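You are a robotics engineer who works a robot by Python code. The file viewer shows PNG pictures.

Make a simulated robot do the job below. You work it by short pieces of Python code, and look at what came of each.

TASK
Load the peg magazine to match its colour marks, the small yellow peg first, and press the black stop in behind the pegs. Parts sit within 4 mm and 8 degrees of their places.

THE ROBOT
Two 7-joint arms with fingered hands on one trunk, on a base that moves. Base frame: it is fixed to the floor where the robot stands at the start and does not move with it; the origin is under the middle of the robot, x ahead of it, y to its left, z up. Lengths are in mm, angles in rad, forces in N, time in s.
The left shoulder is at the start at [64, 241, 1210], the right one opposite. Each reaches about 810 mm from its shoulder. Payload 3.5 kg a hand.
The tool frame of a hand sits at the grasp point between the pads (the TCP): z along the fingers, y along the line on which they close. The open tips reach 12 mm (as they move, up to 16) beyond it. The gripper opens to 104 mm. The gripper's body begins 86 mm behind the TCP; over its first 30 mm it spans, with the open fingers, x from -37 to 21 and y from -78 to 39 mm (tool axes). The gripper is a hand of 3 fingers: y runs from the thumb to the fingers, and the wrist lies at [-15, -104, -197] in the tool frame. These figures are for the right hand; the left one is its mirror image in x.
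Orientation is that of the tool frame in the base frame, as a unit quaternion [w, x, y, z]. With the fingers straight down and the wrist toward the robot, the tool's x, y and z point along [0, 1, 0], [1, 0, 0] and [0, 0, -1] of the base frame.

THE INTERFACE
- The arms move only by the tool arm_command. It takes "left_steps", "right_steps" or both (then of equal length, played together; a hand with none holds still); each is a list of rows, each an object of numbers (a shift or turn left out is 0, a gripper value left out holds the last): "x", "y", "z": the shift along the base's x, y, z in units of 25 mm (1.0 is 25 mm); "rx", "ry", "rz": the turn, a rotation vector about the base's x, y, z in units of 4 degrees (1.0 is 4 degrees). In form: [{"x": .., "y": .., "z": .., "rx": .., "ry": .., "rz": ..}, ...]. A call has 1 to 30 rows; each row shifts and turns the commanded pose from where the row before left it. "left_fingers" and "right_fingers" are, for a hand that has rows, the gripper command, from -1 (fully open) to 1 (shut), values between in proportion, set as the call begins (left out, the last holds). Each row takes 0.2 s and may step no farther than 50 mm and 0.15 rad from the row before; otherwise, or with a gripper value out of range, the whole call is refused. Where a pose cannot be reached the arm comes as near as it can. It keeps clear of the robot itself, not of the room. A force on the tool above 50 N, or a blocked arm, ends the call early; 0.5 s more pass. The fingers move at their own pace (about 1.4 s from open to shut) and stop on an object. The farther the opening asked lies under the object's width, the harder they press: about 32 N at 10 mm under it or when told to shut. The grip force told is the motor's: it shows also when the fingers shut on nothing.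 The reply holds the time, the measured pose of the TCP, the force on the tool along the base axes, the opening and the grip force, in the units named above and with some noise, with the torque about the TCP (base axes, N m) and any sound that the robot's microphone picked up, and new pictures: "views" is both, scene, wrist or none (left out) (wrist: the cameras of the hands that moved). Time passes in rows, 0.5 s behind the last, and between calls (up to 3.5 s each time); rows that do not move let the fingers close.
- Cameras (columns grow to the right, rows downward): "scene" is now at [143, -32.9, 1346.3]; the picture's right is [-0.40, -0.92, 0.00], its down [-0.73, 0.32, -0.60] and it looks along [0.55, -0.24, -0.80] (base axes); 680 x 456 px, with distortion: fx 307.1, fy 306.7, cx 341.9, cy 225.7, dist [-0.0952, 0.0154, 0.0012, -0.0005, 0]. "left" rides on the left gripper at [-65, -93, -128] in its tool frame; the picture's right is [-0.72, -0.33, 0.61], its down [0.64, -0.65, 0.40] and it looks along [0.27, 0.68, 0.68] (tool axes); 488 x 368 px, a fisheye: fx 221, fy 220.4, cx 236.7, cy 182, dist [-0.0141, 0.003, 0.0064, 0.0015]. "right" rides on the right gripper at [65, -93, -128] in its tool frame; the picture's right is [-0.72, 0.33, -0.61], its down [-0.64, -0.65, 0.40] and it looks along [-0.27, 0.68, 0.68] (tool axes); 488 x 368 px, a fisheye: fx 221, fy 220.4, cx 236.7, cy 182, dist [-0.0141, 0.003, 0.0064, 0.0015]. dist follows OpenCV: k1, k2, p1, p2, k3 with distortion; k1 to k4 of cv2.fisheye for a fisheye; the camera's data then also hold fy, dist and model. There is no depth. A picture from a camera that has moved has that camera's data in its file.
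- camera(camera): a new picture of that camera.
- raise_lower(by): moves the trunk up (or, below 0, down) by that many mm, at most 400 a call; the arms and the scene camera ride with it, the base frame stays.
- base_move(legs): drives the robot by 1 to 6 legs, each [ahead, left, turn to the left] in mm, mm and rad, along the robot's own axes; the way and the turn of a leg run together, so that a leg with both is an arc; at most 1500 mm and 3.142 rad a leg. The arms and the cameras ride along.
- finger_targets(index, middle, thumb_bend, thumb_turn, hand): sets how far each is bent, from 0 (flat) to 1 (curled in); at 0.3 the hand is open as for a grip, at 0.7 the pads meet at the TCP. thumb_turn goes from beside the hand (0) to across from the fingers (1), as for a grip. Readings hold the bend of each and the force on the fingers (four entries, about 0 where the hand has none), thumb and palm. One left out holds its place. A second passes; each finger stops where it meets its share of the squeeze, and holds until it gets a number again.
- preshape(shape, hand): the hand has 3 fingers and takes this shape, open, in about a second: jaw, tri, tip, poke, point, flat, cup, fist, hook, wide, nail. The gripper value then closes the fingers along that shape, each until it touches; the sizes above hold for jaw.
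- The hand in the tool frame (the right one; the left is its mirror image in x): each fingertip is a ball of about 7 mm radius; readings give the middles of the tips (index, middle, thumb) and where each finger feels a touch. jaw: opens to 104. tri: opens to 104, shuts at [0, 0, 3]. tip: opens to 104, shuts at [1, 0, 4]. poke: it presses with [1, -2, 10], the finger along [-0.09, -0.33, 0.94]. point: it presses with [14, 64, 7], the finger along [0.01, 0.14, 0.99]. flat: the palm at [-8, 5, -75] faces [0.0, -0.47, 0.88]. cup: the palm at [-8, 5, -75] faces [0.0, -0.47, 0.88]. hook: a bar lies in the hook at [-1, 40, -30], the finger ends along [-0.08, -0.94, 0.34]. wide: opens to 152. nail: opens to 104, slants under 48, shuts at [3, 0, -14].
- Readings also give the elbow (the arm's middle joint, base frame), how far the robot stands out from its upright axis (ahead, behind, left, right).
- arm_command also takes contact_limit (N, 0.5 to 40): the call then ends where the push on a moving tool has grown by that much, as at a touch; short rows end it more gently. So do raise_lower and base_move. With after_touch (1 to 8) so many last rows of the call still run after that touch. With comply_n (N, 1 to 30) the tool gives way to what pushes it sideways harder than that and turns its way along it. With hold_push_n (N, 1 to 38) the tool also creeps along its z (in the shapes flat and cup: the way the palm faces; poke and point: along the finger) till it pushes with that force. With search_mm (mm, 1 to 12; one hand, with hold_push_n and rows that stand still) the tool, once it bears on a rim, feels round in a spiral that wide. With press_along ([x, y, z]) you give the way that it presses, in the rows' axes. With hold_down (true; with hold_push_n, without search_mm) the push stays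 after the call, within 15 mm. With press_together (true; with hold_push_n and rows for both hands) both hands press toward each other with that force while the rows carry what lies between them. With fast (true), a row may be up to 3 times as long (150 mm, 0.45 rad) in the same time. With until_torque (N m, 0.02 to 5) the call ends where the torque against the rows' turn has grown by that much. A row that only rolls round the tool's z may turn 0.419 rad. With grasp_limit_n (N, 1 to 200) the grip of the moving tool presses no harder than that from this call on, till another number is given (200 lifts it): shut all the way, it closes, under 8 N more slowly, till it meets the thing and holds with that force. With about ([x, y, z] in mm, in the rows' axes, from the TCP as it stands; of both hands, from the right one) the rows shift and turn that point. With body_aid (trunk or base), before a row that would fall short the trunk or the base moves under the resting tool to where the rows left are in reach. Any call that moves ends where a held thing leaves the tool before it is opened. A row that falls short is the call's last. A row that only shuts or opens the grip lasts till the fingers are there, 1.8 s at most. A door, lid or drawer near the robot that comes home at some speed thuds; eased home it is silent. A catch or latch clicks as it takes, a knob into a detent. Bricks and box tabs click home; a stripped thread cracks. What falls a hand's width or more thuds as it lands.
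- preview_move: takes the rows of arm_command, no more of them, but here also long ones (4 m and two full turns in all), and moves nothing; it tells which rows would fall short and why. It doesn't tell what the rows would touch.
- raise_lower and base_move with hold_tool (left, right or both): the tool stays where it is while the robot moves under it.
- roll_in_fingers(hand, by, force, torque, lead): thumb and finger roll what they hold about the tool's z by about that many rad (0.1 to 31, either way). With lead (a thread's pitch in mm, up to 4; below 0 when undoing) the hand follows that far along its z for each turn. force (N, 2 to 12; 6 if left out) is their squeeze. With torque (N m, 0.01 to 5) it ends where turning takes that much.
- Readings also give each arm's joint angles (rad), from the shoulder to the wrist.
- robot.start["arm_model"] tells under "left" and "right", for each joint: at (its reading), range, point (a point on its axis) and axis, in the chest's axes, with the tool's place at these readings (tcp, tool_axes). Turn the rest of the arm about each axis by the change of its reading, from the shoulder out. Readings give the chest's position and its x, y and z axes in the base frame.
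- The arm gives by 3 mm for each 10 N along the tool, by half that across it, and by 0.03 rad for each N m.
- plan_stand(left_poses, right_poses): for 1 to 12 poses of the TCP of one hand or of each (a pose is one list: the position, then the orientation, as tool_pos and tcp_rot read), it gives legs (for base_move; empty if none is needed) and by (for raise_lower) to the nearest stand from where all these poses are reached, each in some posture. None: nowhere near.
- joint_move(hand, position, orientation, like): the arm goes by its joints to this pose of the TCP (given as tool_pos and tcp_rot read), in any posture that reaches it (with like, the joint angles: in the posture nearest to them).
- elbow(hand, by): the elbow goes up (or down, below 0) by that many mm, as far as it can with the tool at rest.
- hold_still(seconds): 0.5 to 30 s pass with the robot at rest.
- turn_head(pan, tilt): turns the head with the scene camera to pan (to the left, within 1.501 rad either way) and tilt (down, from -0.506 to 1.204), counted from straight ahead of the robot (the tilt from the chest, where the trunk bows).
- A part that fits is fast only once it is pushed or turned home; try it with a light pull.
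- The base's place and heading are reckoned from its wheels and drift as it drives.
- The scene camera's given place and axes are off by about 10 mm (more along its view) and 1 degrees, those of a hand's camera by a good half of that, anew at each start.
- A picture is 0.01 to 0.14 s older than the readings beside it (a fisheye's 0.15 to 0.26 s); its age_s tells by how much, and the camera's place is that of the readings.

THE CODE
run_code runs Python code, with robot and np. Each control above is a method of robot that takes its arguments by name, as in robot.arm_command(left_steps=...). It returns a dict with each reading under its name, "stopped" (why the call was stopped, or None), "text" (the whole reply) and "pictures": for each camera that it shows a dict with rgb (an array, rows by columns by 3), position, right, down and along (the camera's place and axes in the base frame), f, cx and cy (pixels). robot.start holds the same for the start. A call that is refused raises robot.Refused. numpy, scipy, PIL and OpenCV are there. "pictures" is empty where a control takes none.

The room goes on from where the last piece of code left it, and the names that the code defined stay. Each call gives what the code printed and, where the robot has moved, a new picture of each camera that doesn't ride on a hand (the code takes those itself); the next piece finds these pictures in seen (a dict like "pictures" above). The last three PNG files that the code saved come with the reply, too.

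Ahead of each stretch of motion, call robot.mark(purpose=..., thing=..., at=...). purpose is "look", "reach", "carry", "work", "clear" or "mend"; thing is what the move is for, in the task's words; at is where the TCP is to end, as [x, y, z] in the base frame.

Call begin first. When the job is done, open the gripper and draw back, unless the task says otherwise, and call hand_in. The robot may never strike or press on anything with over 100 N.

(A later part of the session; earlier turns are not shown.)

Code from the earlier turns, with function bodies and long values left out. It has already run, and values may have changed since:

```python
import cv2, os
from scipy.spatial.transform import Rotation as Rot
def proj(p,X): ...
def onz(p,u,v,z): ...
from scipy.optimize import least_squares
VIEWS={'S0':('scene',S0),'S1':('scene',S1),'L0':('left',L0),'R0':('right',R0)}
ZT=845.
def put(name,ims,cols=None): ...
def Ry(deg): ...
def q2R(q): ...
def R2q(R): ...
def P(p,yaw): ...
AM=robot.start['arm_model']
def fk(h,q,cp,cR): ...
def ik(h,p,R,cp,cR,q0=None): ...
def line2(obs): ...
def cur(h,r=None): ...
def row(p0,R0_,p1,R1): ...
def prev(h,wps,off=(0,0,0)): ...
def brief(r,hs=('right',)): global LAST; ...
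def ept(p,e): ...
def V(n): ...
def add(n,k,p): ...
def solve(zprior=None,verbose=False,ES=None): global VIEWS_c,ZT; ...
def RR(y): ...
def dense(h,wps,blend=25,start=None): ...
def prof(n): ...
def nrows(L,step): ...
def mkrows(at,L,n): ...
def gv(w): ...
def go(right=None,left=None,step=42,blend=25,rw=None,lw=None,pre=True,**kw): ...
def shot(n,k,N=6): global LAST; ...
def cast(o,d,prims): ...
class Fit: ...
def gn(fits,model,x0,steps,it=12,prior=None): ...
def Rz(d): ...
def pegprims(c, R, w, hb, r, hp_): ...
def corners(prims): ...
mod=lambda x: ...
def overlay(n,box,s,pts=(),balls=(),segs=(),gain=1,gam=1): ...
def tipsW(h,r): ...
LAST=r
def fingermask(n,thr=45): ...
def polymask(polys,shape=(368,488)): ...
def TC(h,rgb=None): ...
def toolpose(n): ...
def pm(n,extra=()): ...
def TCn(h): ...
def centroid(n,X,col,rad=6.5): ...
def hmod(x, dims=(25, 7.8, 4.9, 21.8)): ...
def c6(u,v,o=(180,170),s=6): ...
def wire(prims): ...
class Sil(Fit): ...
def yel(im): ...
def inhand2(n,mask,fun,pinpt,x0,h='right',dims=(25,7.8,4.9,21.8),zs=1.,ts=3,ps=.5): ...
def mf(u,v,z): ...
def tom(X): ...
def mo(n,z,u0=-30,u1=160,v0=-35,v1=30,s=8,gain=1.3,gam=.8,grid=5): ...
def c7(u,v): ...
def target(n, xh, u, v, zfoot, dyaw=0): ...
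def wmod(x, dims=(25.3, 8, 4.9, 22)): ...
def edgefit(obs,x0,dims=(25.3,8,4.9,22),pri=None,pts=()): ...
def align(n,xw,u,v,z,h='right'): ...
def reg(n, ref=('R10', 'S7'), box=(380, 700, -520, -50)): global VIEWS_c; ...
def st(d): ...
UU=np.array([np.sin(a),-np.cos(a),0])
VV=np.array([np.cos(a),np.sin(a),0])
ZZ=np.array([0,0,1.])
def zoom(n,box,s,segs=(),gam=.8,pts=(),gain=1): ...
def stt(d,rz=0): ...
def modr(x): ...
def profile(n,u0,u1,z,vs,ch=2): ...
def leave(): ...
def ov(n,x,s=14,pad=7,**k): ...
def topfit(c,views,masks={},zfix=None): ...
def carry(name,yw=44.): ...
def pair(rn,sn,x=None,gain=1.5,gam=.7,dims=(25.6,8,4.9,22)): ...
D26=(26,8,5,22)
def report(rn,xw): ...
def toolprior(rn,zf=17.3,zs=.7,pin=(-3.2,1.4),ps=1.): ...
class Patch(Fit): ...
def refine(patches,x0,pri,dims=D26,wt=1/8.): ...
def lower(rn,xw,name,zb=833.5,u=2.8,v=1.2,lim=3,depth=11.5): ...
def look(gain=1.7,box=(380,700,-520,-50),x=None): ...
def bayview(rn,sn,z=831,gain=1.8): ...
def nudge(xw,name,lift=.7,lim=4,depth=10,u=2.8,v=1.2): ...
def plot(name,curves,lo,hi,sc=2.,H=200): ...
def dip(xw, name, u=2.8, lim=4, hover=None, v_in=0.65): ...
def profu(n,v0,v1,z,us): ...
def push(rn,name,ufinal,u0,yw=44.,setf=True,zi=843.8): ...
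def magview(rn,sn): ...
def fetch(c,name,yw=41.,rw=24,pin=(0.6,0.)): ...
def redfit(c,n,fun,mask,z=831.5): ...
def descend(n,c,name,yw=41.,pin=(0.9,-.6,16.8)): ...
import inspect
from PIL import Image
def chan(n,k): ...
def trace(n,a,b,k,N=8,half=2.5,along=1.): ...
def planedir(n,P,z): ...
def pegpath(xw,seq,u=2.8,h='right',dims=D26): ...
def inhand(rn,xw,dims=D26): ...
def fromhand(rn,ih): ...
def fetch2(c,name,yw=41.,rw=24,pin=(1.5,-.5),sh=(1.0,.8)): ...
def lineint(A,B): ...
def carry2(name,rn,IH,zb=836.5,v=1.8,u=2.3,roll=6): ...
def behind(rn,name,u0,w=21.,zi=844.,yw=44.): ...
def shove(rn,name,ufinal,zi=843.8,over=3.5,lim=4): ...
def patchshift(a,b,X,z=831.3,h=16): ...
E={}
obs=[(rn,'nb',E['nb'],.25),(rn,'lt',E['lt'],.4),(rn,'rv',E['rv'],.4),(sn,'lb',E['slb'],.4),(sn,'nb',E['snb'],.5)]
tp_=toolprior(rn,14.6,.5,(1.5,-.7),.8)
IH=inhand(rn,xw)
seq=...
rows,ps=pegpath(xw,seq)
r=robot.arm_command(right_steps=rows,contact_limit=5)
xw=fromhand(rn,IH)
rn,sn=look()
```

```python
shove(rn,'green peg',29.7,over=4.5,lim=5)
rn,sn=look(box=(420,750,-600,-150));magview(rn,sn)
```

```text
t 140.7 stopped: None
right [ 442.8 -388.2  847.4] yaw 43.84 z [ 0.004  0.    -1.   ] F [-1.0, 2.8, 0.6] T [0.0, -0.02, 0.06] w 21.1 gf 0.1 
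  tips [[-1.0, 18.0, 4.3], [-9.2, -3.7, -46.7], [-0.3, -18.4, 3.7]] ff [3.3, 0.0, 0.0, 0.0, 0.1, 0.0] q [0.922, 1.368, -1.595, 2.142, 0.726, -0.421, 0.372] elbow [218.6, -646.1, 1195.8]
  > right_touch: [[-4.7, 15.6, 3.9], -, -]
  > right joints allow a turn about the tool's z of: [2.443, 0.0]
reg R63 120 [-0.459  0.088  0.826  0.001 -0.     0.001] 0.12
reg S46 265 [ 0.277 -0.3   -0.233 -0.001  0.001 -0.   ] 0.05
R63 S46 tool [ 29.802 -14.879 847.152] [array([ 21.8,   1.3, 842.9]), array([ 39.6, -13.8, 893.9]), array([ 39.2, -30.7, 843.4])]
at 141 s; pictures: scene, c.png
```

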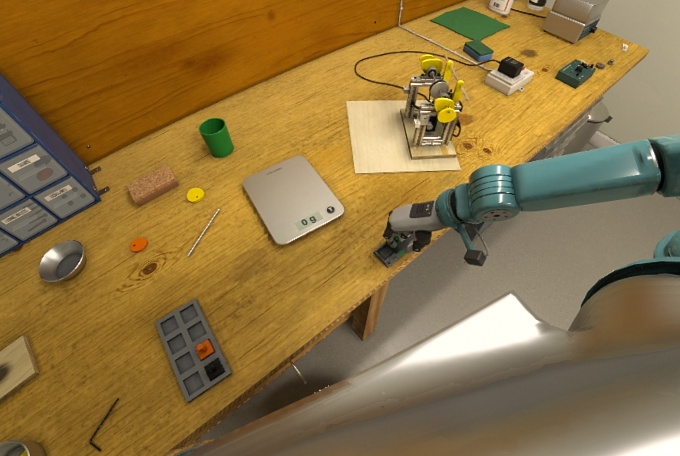

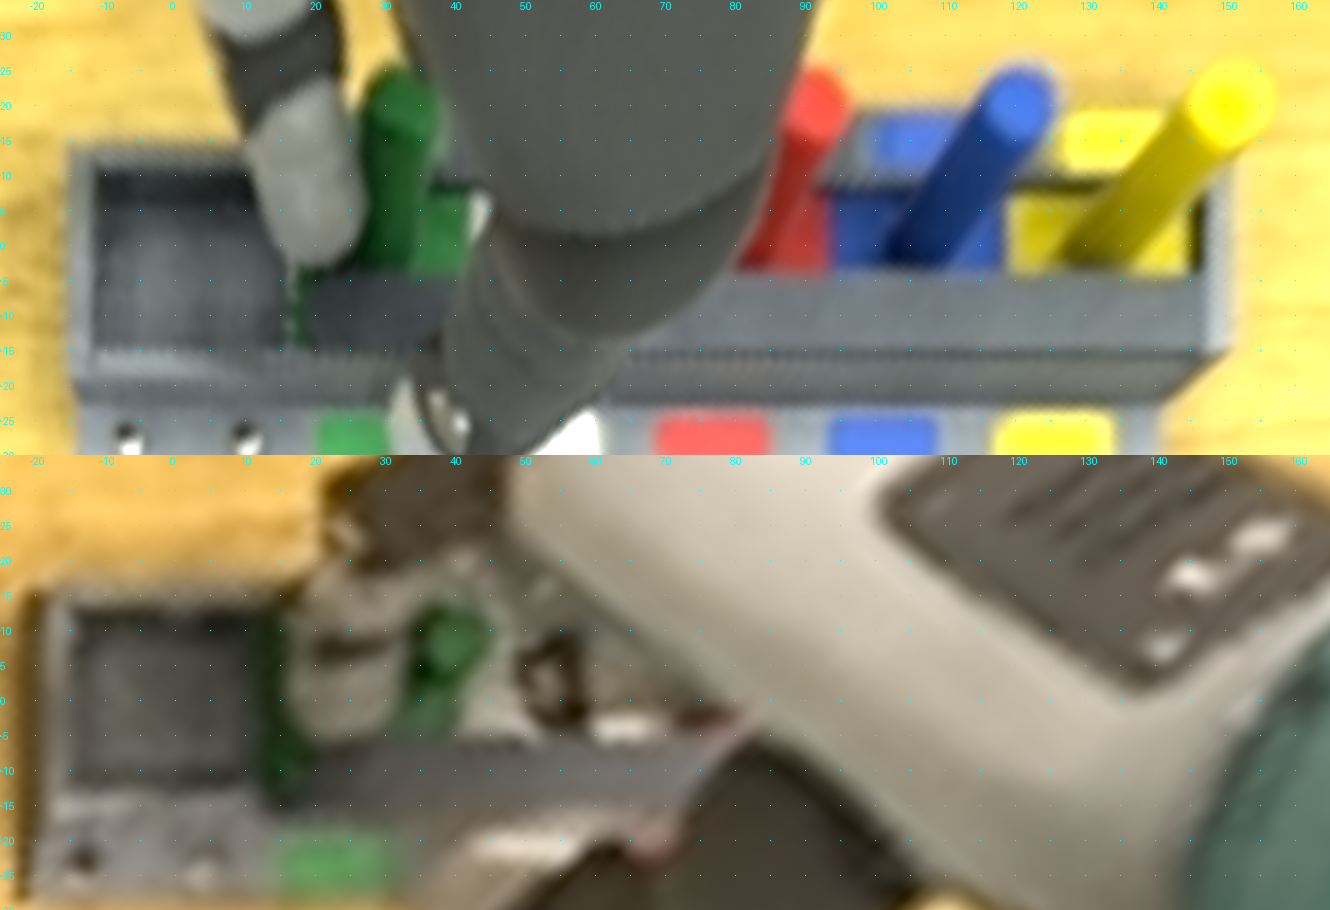

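```python
print([k for k in VIEWS if k[0]=='L'], cur('left')[0], LAST['chest position'])
shot('L10','left',N=10);reg('L10',ref=('L3','L2','S3'),box=(400,850,150,540))
Image.fromarray(np.clip(V('L10')['rgb'],0,255).astype(np.uint8)).resize((976,736),Image.BICUBIC).save('b.png')
def zc(n,X,h,s,segs=(),**k):
    u,v=proj(V(n),np.array(X,float))[0].round().astype(int);return zoom(n,(u-h,v-h,u+h,v+h),s,segs,**k)
XS=[665,511,832]
put('a.png',[zc(n,XS,25,12,gain=2.2,gam=.6) for n in ('L10','L3','L2')]+[zc('S3',XS,15,20,gain=2,gam=.6),zc('R49',XS,15,20,gain=2,gam=.6),zc('R49',[381,24,838],30,10,gain=2.2,gam=.6)],3)
for n in ('L10','L3','L2','S3','S2','R49','R26'): print(n,V(n)['position'])
```

```text
['L0', 'L1', 'L2', 'L3'] [619.8 469.7 994.6] [133.4, -115.0, 1257.4]
reg L10 273 [-0.499  0.886  1.05  -0.001 -0.002  0.002] 0.13
L10 [ 575.997  373.305 1122.819]
L3 [ 576.713  372.368 1077.959]
L2 [ 575.818  368.084 1079.901]
S3 [ 255.301   13.346 1360.088]
S2 [ 255.286   13.235 1359.515]
R49 [ 385.527   78.669 1005.117]
R26 [ 302.828   59.967 1003.764]
at 141 s; pictures: b.png, a.png
```

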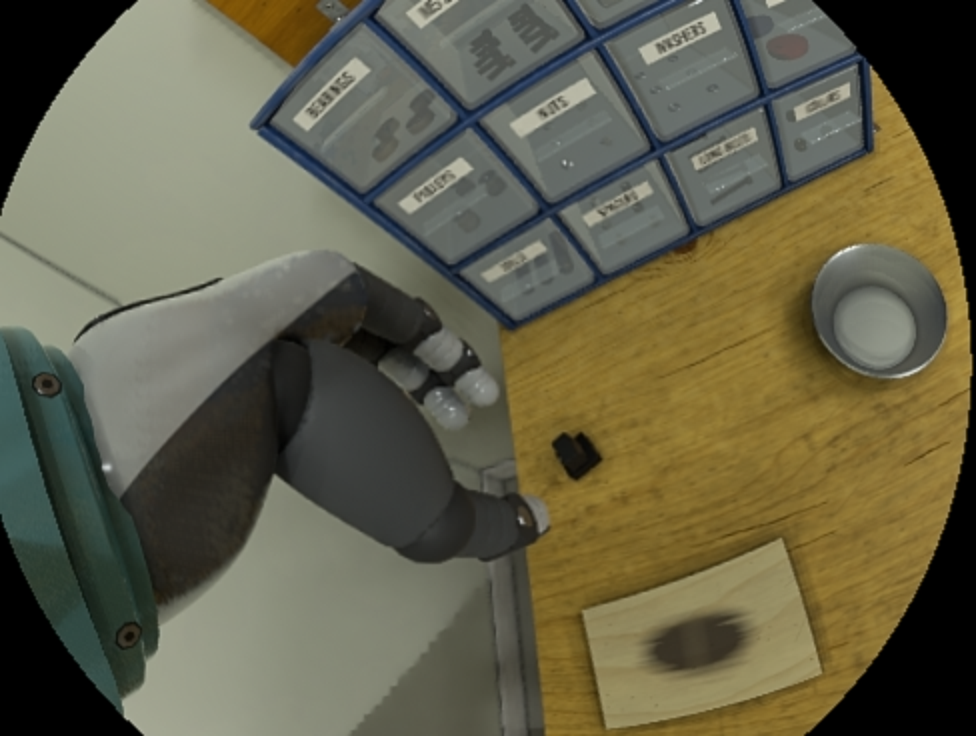

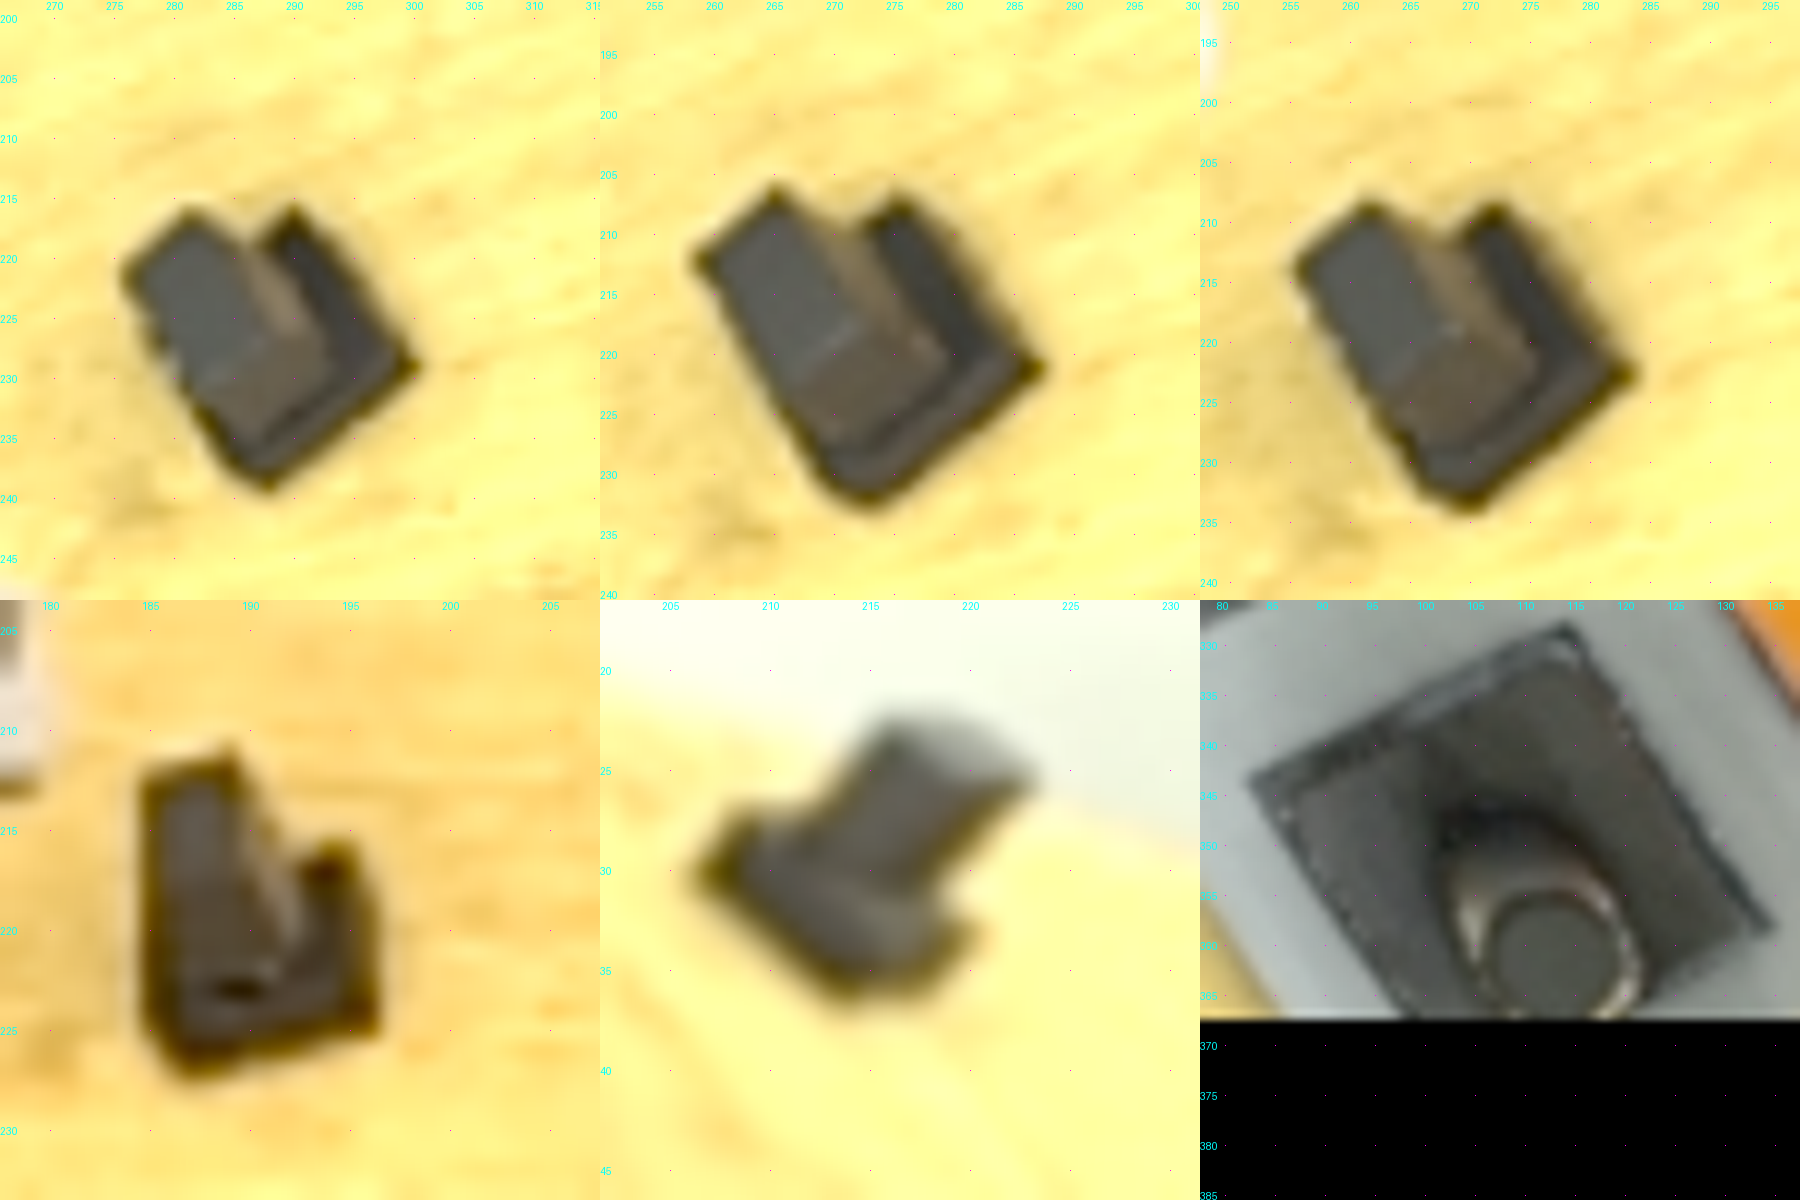

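```python
from scipy.spatial import ConvexHull
SG=np.array([[a,b,c] for a in(-1,1) for b in(-1,1) for c in(-1,1)],float)
def stopprims(c,R,d):  # c = centre of the foot's underside; d = foot L,W,H, handle l,w,h
    return [('box',c+R[:,2]*d[2]/2,R,np.array(d[:3])/2),('box',c+R[:,2]*(d[2]+d[5]/2),R,np.array(d[3:6])/2)]
def sdpoly(P,Q):
    H=Q[ConvexHull(Q).vertices];A=H;B=np.roll(H,-1,0);e=B-A;t=np.clip(((P[:,None]-A)*e).sum(2)/(e*e).sum(1),0,1)
    d=np.linalg.norm(P[:,None]-(A+t[...,None]*e),axis=2).min(1);cr=e[:,0]*(P[:,None,1]-A[:,1])-e[:,1]*(P[:,None,0]-A[:,0])
    return np.where((cr>0).all(1),-d,d)
def sil(n,pr,P): 
    v=V(n);return np.min([sdpoly(P,proj(v,c+(SG*h)@R.T)) for _,c,R,h in pr],0)
def contour(n,X,h,lev=.5,s=8,gam=1.):
    u,v=proj(V(n),np.array(X,float))[0].round().astype(int);I=(chan(n,'Y')[v-h:v+h,u-h:u+h]/255)**gam
    B=cv2.resize(I.astype(np.float32),None,fx=s,fy=s,interpolation=cv2.INTER_CUBIC);lo=np.percentile(I,8);hi=np.median(I)
    m=(B<lo+(hi-lo)*lev).astype(np.uint8);k,l=cv2.connectedComponents(m);m=(l==l[h*s,h*s]).astype(np.uint8)
    c=max(cv2.findContours(m,cv2.RETR_EXTERNAL,cv2.CHAIN_APPROX_NONE)[0],key=len)[::s,0].astype(float)
    return (c+.5)/s-.5+[u-h,v-h]
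CS={n:contour(n,XS,h) for n,h in (('L10',20),('L3',24),('L2',24),('S3',14),('S2',14),('R49',13))}
def sfit(CS,x0,free=None):
    ns=list(CS)
    def f(x):
        pr=stopprims(np.array([x[0],x[1],x[9]]),Rz(x[2]),x[3:9]);o=[]
        for i,n in enumerate(ns): o+=list(sil(n,pr,CS[n]+x[11+2*i:13+2*i])-x[10])+list(x[11+2*i:13+2*i]*(3 if n[0]=='L' else .5))
        return np.array(o+[(x[9]-ZT)*1.,x[10]*3])
    s=least_squares(f,np.r_[x0,ZT,0,np.zeros(2*len(ns))],loss='soft_l1',f_scale=.3,diff_step=None,x_scale=1);print(s.x.round(2),np.std(s.fun).round(2));return s.x
xs=sfit(CS,[665,511,33,30,26,8,22,12,24])
pr=stopprims(np.array([xs[0],xs[1],xs[9]]),Rz(xs[2]),xs[3:9])
put('a.png',[zc(n,XS,h,300//h,wire(pr),gain=2.,gam=.6) for n,h in (('L10',20),('L3',20),('L2',20),('S3',12),('R49',12),('R26',12))],3)
```

```text
[661.09 516.66  35.8   25.71  27.34  13.27  21.78  13.65  18.75 819.86
  -0.41   0.02  -0.     0.01   0.05  -0.04  -0.03   0.01  -0.12   0.06
  -0.17   0.4   -0.29] 0.17
at 141 s; pictures: a.png
```

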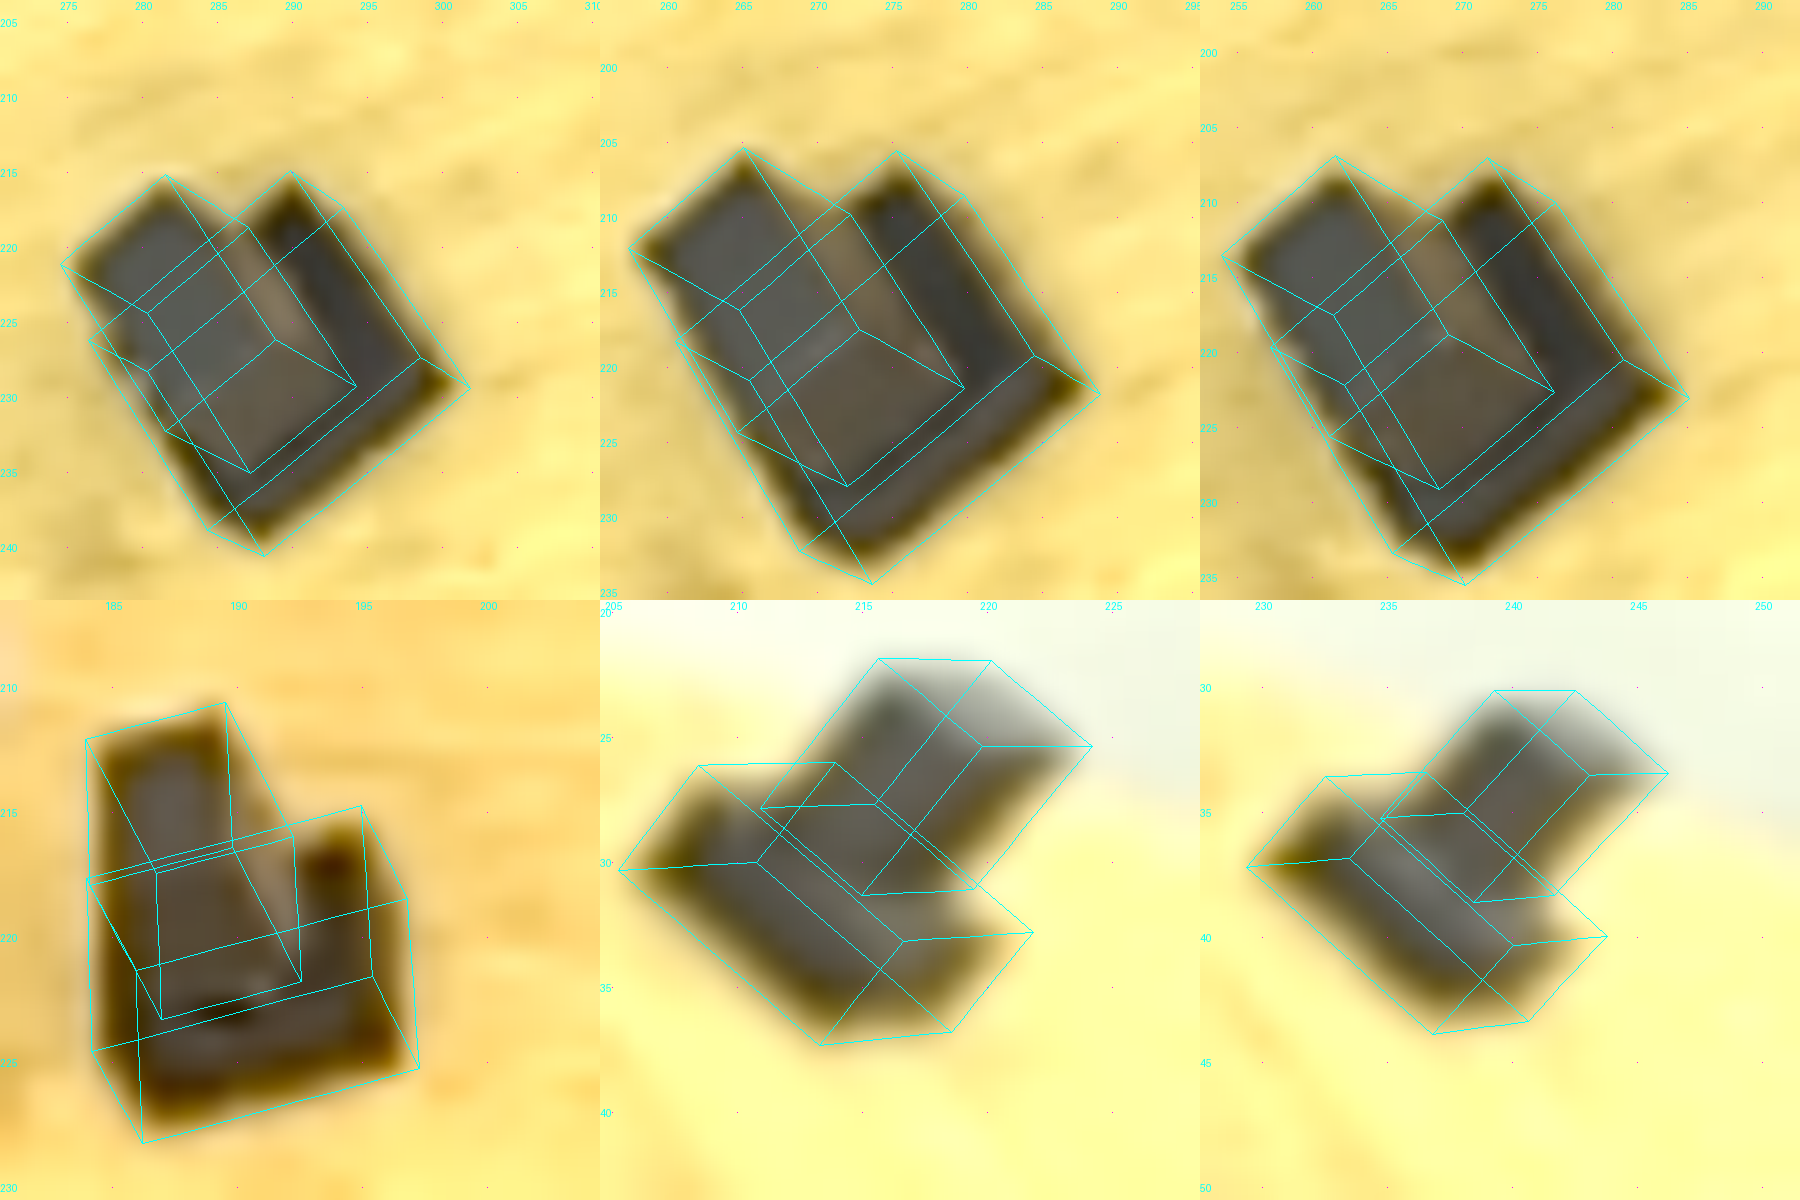

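```python
from scipy.ndimage import gaussian_filter
class PF:
    # photometric fit: flat faces, blur in linear light, then gamma and sharpening
    def __init__(s,n,prims,pad=4,ss=6,mask=None):
        s.f=Fit(n,corners(prims),pad=pad+2,ss=ss);f=s.f;s.n=n;s.Y=f.img@[.299,.587,.114]/255
        s.m=cv2.erode(f.m.astype(np.uint8),np.ones((3,3),np.uint8),iterations=2)>0
        if mask is not None: s.m&=mask[f.v0:f.v1,f.u0:f.u1]
        s.ps=np.array([.6,.6,1.1]);s.c=None
    def basis(s,prims,sh=(0,0)):
        f=s.f;lab,nx,L=cast(f.p['position'],f.d,prims);bg=(lab<0)*1.;a,b=f.uu.T
        B=[bg,bg*a,bg*b,bg*a*a,bg*b*b,bg*a*b]+[(lab==k)*1. for k in range(L)]
        return np.stack(B,1).astype(np.float32).reshape(f.h,f.ss,f.w,f.ss,-1).mean((1,3))
    def syn(s,B,c,ps):
        I=gaussian_filter(B@c,abs(ps[0]),mode='nearest',truncate=5);I=np.clip(I,1e-4,None)**(1/s.g);return I+ps[1]*(I-gaussian_filter(I,abs(ps[2]),mode='nearest'))
    g=2.2
    def inner(s,prims,full=True):
        B=s.basis(prims);use=np.nonzero(np.abs(B[s.m]).sum(0)>.3)[0];c0=np.zeros(B.shape[2])+.015
        if s.c is None:
            Bb=gaussian_filter(B,(.6,.6,0));c0[use]=np.linalg.lstsq(Bb[s.m][:,use],s.Y[s.m]**s.g,rcond=None)[0];c0[6:]=np.clip(c0[6:],.004,.2);s.c=c0
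        def f(z):
            c=s.c.copy();c[use]=z[3:];return np.r_[(s.syn(B,c,z[:3])-s.Y)[s.m]*255,(z[:3]-[.6,.6,1.1])*[2,2,10]]
        o=least_squares(f,np.r_[s.ps,s.c[use]],x_scale=np.r_[.1,.1,.1,np.full(len(use),.01)],max_nfev=15,loss='soft_l1',f_scale=5);s.ps=o.x[:3];s.c[use]=o.x[3:];s.J=o.jac[:-3];s.Q=np.linalg.qr(s.J)[0]
    def res(s,prims,keep=False):
        I=s.syn(s.basis(prims),s.c,s.ps);s.I=I;e=(I-s.Y)[s.m]*255;e=e/np.sqrt(np.sqrt(1+(e/6)**2));return e
    def show(s,k=12): return cv2.resize(np.repeat((255*np.clip(np.hstack([s.Y,s.I*(.6+.4*s.m),.5+(s.Y-s.I)*4*s.m]),0,1)**.7)[...,None],3,2),(900,300),interpolation=cv2.INTER_CUBIC).clip(0,255)
def pfit(F,model,x,steps,it=7,prior=None):
    x=np.array(x,float);steps=np.array(steps,float);fr=np.nonzero(steps)[0]
    for _ in range(it):
        Js=[];rs=[]
        for i,f in enumerate(F):
            f.inner(model(x,i));r=f.res(model(x,i));J=np.stack([(f.res(model(x+np.eye(len(x))[k]*steps[k],i))-f.res(model(x-np.eye(len(x))[k]*steps[k],i)))/2 for k in fr],1)
            Js.append(J-f.Q@(f.Q.T@J));rs.append(r)
        if prior: rs.append(prior(x));Js.append(np.stack([(prior(x+np.eye(len(x))[k]*steps[k])-prior(x)) for k in fr],1))
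        J=np.vstack(Js);r=np.concatenate(rs);H=J.T@J+1e-3*np.eye(len(fr));x[fr]-=np.clip(np.linalg.solve(H,J.T@r),-4,4)*steps[fr]
    for i,f in enumerate(F): f.inner(model(x,i));print(f.n,'rms',f.res(model(x,i)).std().round(2),'psf',f.ps.round(2))
    sd=np.zeros(len(x));sd[fr]=np.sqrt(np.diag(np.linalg.inv(H)))*steps[fr]*r.std()*2;print(x.round(2),'\n',sd.round(2));return x
ns=['L10','L3','L2','S3','S2']
smod=lambda x,i:stopprims(np.array([x[0]+x[10+2*i],x[1]+x[11+2*i],x[9]]),Rz(x[2]),x[3:9])
F=[PF(n,pr) for n in ns]
x2=pfit(F,smod,np.r_[xs[:10],np.zeros(10)],[.2,.2,.7,.3,.3,.4,.3,.3,.4,0]+[.2]*10,prior=lambda x:x[10:]*6)
put('a.png',[f.show() for f in F],2)
```

```text
L10 rms 3.18 psf [0.58 0.27 1.59]
L3 rms 2.91 psf [0.6  0.22 1.42]
L2 rms 2.91 psf [0.65 0.46 0.97]
S3 rms 3.56 psf [0.43 0.19 1.2 ]
S2 rms 3.88 psf [0.41 0.07 1.11]
[661.01 516.57  35.71  25.27  26.84  12.78  21.1   13.08  19.49 819.86
   0.12   0.16   0.19   0.17  -0.04  -0.05  -0.08  -0.14  -0.18  -0.14] 
 [0.48 0.48 0.14 0.12 0.08 0.17 0.21 0.09 0.17 0.   0.48 0.48 0.48 0.48
 0.48 0.48 0.48 0.48 0.48 0.48]
at 141 s; pictures: a.png
```

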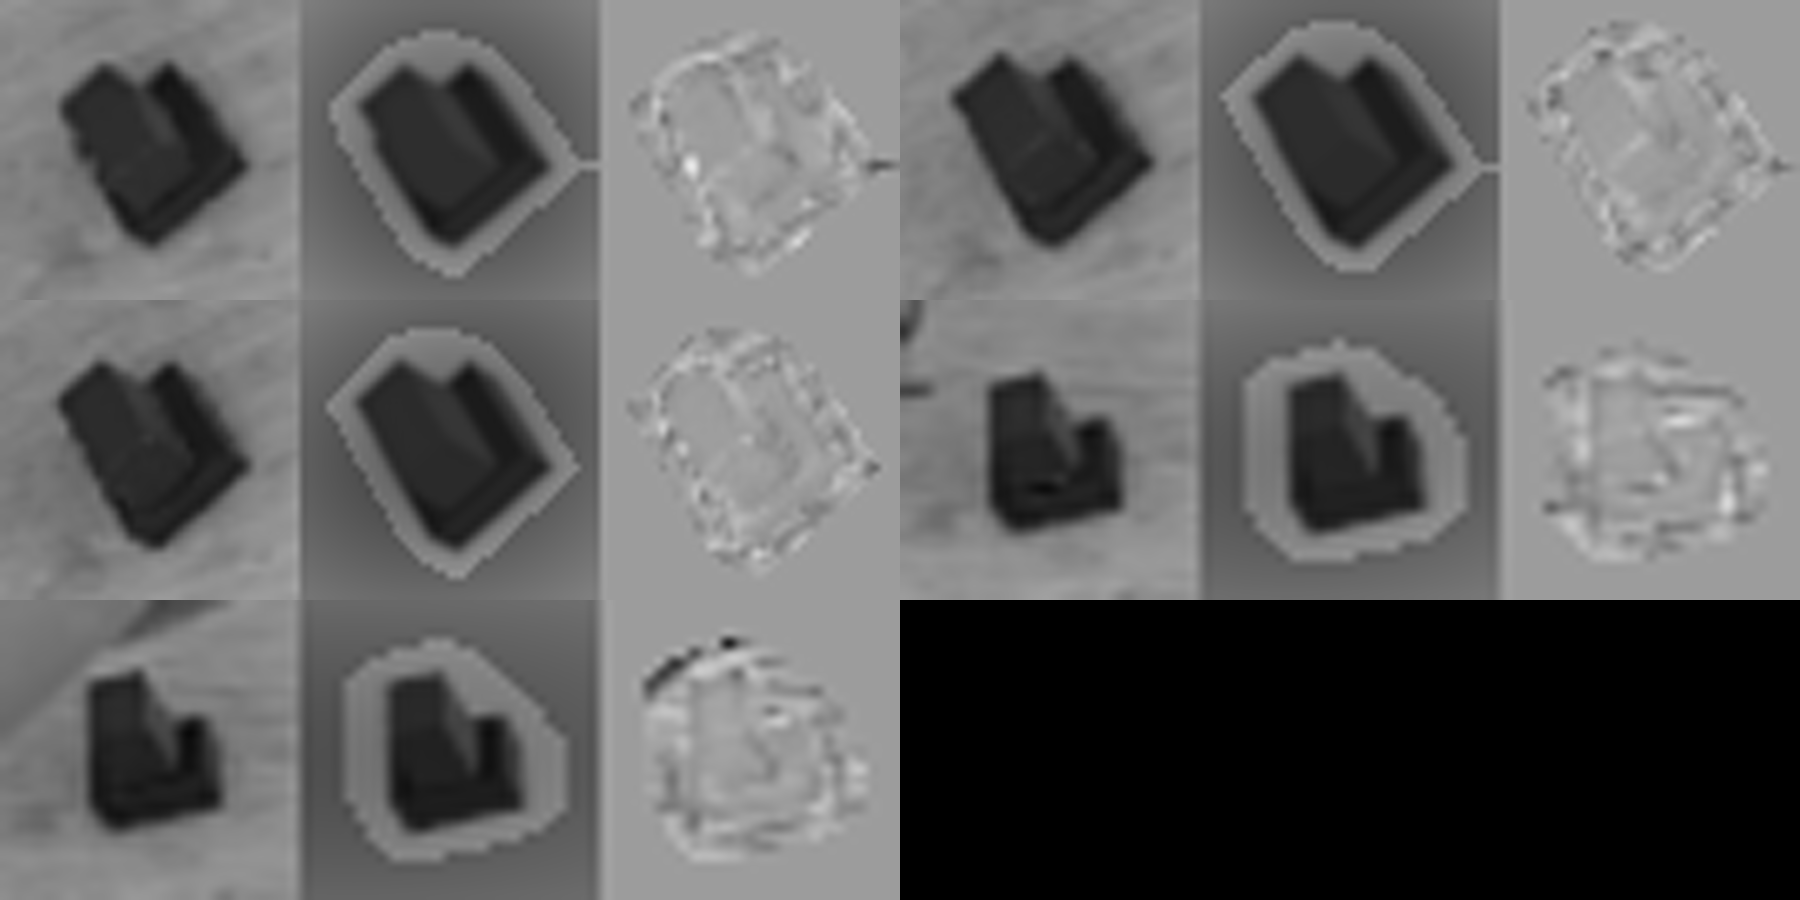

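```python
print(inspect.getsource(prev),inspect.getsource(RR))
def lean(yaw,a,b=0): # a: wrist leans to the tool's +x side (left), b: wrist leans back
    return Ry(yaw)@Rot.from_euler('y',-a,degrees=True).as_matrix()@Rot.from_euler('x',-b,degrees=True).as_matrix()
R=lean(14.1,15);print(R[:,2]@UU,R[:,2]@VV);R=lean(14.1,0,10);print(R[:,2]@UU,R[:,2]@VV)
def both(right=None,left=None,n=28,blend=25):
    D={h:dense(h,w,blend) for h,w in (('right',right),('left',left)) if w}
    return {h+'_steps':mkrows(at,L,n) for h,(at,L) in D.items()}
pR,RRt=cur('right');park=[(pR-5*UU+35*ZZ,RRt),([430,-580,930],44)]
for a in (0,10,20,30):
    G=lean(35.7,a);B=lean(14.1,a)
    w=[([661,516.6,880],G),([661,516.6,848],G),([640,480,930],G),([520,50,930],lean(10,a)),(mf(-15,1,880),B),(mf(2.3,1.25,851),B)]
    t=robot.preview_move(**both(park,w,30))['text'];print(a,t,'\n')
```

```text
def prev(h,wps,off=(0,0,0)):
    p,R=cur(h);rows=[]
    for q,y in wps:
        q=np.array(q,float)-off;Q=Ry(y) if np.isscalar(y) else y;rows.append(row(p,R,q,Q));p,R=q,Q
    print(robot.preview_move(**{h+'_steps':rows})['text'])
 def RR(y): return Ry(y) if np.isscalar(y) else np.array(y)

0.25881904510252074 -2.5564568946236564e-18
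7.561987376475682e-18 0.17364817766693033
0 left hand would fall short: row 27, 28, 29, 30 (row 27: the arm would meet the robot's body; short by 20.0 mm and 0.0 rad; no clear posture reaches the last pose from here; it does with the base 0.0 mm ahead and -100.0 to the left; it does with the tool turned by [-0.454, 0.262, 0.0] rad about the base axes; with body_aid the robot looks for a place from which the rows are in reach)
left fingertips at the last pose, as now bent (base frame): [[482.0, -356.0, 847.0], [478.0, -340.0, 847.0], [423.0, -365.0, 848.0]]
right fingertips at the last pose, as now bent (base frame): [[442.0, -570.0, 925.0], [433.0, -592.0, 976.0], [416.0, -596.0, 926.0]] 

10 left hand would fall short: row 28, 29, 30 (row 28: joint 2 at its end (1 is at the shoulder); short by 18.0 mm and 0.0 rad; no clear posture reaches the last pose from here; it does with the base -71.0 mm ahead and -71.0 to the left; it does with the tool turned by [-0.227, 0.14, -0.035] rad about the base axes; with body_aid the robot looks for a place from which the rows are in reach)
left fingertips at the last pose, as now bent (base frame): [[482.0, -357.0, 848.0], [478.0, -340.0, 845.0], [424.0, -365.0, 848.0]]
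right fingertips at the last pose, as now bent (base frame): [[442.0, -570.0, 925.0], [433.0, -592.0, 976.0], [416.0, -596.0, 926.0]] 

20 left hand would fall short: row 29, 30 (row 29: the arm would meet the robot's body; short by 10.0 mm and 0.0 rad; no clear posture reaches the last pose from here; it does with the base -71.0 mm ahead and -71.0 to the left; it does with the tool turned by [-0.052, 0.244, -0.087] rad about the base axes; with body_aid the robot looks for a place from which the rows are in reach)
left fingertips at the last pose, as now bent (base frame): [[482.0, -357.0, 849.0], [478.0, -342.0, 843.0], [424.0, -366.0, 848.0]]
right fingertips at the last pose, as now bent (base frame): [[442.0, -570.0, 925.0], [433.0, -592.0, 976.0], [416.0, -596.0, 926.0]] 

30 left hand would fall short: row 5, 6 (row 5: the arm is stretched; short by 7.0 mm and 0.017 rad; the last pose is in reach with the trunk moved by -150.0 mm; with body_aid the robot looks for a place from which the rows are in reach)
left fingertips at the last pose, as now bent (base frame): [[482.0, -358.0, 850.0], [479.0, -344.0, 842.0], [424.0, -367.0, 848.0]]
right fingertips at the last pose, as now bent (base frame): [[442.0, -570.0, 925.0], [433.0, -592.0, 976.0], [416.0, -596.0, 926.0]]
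at 141 s; pictures: scene
```

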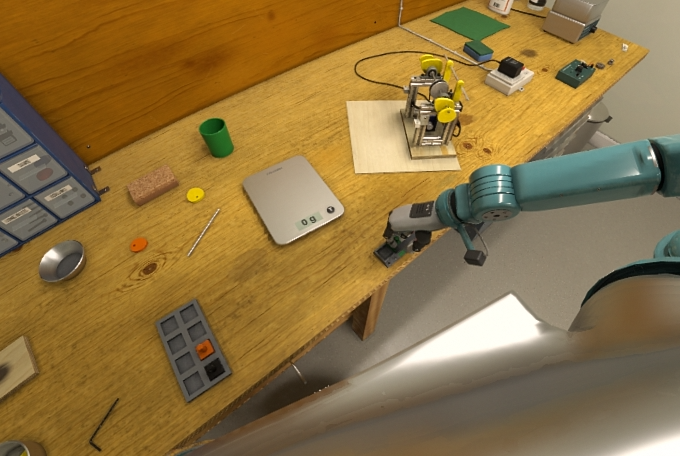

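```python
for dx,dy in [(0,-150),(0,-220),(0,-300),(0,-380),(40,-300)]:
    o=np.array([dx,dy,0.]);B=Ry(14.1)
    w=[([600,400,930],33),(np.array([500,150,930]),20),(mf(-15,1,880)-o,B),(mf(2.3,1.25,851)-o,B),(mf(2.3,-8,851)-o,lean(22,8,8)),(mf(2.3,-8,845)-o,lean(22,-8,8))]
    t=robot.preview_move(**both([(pR-5*UU+35*ZZ,RRt),([420,-400,925],44)],w,30))['text'];print(dx,dy,t.split('\n')[0])
    cp=np.array(LAST['chest position']);cR=np.array(LAST['chest axes']).T
    q,e=ik('left',mf(2.3,1.25,851)-o,B,cp,cR,np.array(LAST['left_joint angles']));print('   ',q.round(2),round(e,1),fk('left',q,cp,cR)[2][3]+o)
print(robot.plan_stand(left_poses=[[*mf(2.3,1.25,851),*R2q(Ry(14.1))],[*mf(2.3,-15,845),*R2q(lean(22,-8,8))]]))
print(np.array(AM['left']['range']).round(2))
print('engine',onz(V(sn),430,150,ZT),onz(V(sn),456,150,ZT),'cabinet floor',onz(V(sn),470,240,0),onz(V(sn),560,165,0))
```

```text
0 -150 every row is in reach
    [ 0.67 -0.13 -1.41  1.6  -0.1  -1.87  1.59] 0.0 [ 319.282  -92.338 1011.179]
0 -220 every row is in reach
    [ 0.61  0.09 -1.35  1.85 -0.13 -1.89  1.53] 0.0 [309.35  -96.073 995.725]
0 -300 every row is in reach
    [ 0.53  0.34 -1.26  2.08 -0.13 -1.84  1.46] 0.0 [ 286.745 -100.645  993.658]
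0 -380 every row is in reach
    [ 0.44  0.6  -1.13  2.24 -0.08 -1.72  1.41] 0.0 [ 254.922 -106.86  1011.202]
40 -300 left hand would fall short: row 22, 23, 24, 25 (row 22: the arm would meet the robot's body; short by 23.0 mm and 0.0 rad; the last pose is in reach with the trunk moved by 50.0 mm; with body_aid the robot looks for a place from which the rows are in reach)
    [ 0.45  0.34 -1.31  2.17 -0.22 -1.91  1.47] 0.0 [303.645 -99.611 983.423]
{'stopped': None, 'text': 'legs: [[-75.0, -150.0, 0.0]]\nby: -100.0', 'legs': [[-75.0, -150.0, 0.0]], 'by': -100.0, 'pictures': {}}
[[-1.15  2.97]
 [-0.4   2.57]
 [-2.57  2.57]
 [ 0.03  2.51]
 [-2.86  2.86]
 [-2.01  2.01]
 [-3.    3.  ]]
engine [ 669.645 -620.741  819.877] [ 639.871 -685.049  819.877] cabinet floor [  659.748 -1094.397     0.   ] [  843.461 -2000.785     0.   ]
at 141 s; pictures: scene
```

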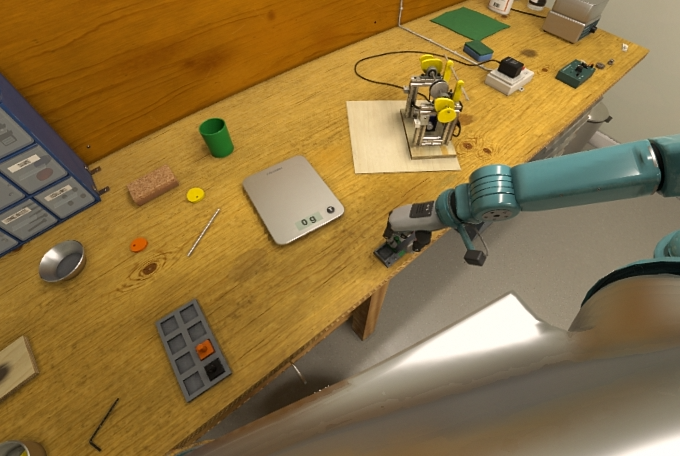

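```python
XSt=np.array([661.1,516.7]);tgL=np.array([*XSt,874.])
robot.mark(purpose='reach',thing='black stop',at=[float(a) for a in tgL])
r=robot.preshape(shape='tip',hand='left');brief(r,('left',))
pR,RRt=cur('right')
go(right=[(pR-9*UU+4*ZZ,RRt),(pR-12*UU+45*ZZ,RRt),([425,-400,925],44)],left=[(tgL+[-4,-4,30],35.7),(tgL,35.7)],step=26,blend=10,lw=39)
shot('L11','left',N=10);reg('L11',ref=('L10','L3','S3'),box=(400,850,150,540))
shot('S47','scene');reg('S47');shot('R64','right');reg('R64',box=(420,750,-600,-150));magview('R64','S47')
pr=smod(x2,0);pc,Rc=toolpose('L11');print(pc,Rc.T@(np.r_[XSt,ZT]-pc))
put('a.png',[zc('L11',[*XSt,835],30,14,wire(pr),gain=2.,gam=.6),zc('L11',[*XSt,835],30,14,gain=2.5,gam=.7)])
```

```text
t 141.6 stopped: None
left [619.9 469.6 994.7] yaw 33.13 z [ 0.001 -0.003 -1.   ] F [-0.7, -0.3, 0.5] T [-0.02, -0.01, -0.01] w 97.8 gf 0.0 
  tips [[-0.2, 58.5, 1.5], [9.3, -4.6, -43.1], [-0.3, -58.9, 1.8]] ff [0.0, 0.0, 0.0, 0.0, 0.0, 0.0] q [0.833, 1.264, -0.7, 1.403, 0.939, -1.079, 0.709] elbow [243.6, 409.0, 1190.0]
  > right_touch: [[-4.4, 16.6, 4.2], -, -]
rows 8
t 143.8 stopped: None
right [ 424.5 -401.5  924.7] yaw 44.35 z [-0.001  0.003 -1.   ] F [-0.4, -0.2, -1.3] T [-0.05, 0.0, 0.0] w 19.1 gf 0.0 
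  tips [[-1.0, 18.0, 4.3], [-9.1, -3.2, -47.1], [0.1, -17.5, 2.7]] ff [0.1, 0.0, 0.0, 0.1, 0.0, 0.1] q [1.03, 1.58, -1.515, 2.347, 1.052, -0.524, 0.15] elbow [174.9, -653.3, 1241.6]
left [661.  516.4 872.8] yaw 35.49 z [ 0.003  0.001 -1.   ] F [0.2, 0.5, -0.8] T [-0.02, 0.03, -0.01] w 40.7 gf 0.1 
  tips [[-0.7, 26.0, 3.9], [8.7, -3.7, -46.9], [0.4, -26.5, 3.4]] ff [0.1, 0.0, 0.1, 0.0, 0.1, 0.1] q [0.941, 0.883, -0.724, 0.656, 0.892, -0.756, 0.363] elbow [323.7, 346.1, 1136.5]
  > left joints allow a turn about the tool's z of: [0.175, -0.698]
  > right joints allow a turn about the tool's z of: [0.0, 0.0]
reg L11 209 [-2.815  0.299 -2.159 -0.     0.001 -0.   ] 0.12
reg S47 265 [ 0.21  -0.289 -0.156 -0.001  0.001 -0.   ] 0.05
reg R64 115 [-0.042  1.509  1.575  0.002  0.     0.001] 0.1
[659.673 518.487 875.399] [-2.303  0.122 55.52 ]
at 144 s; pictures: scene, c.png, a.png
```

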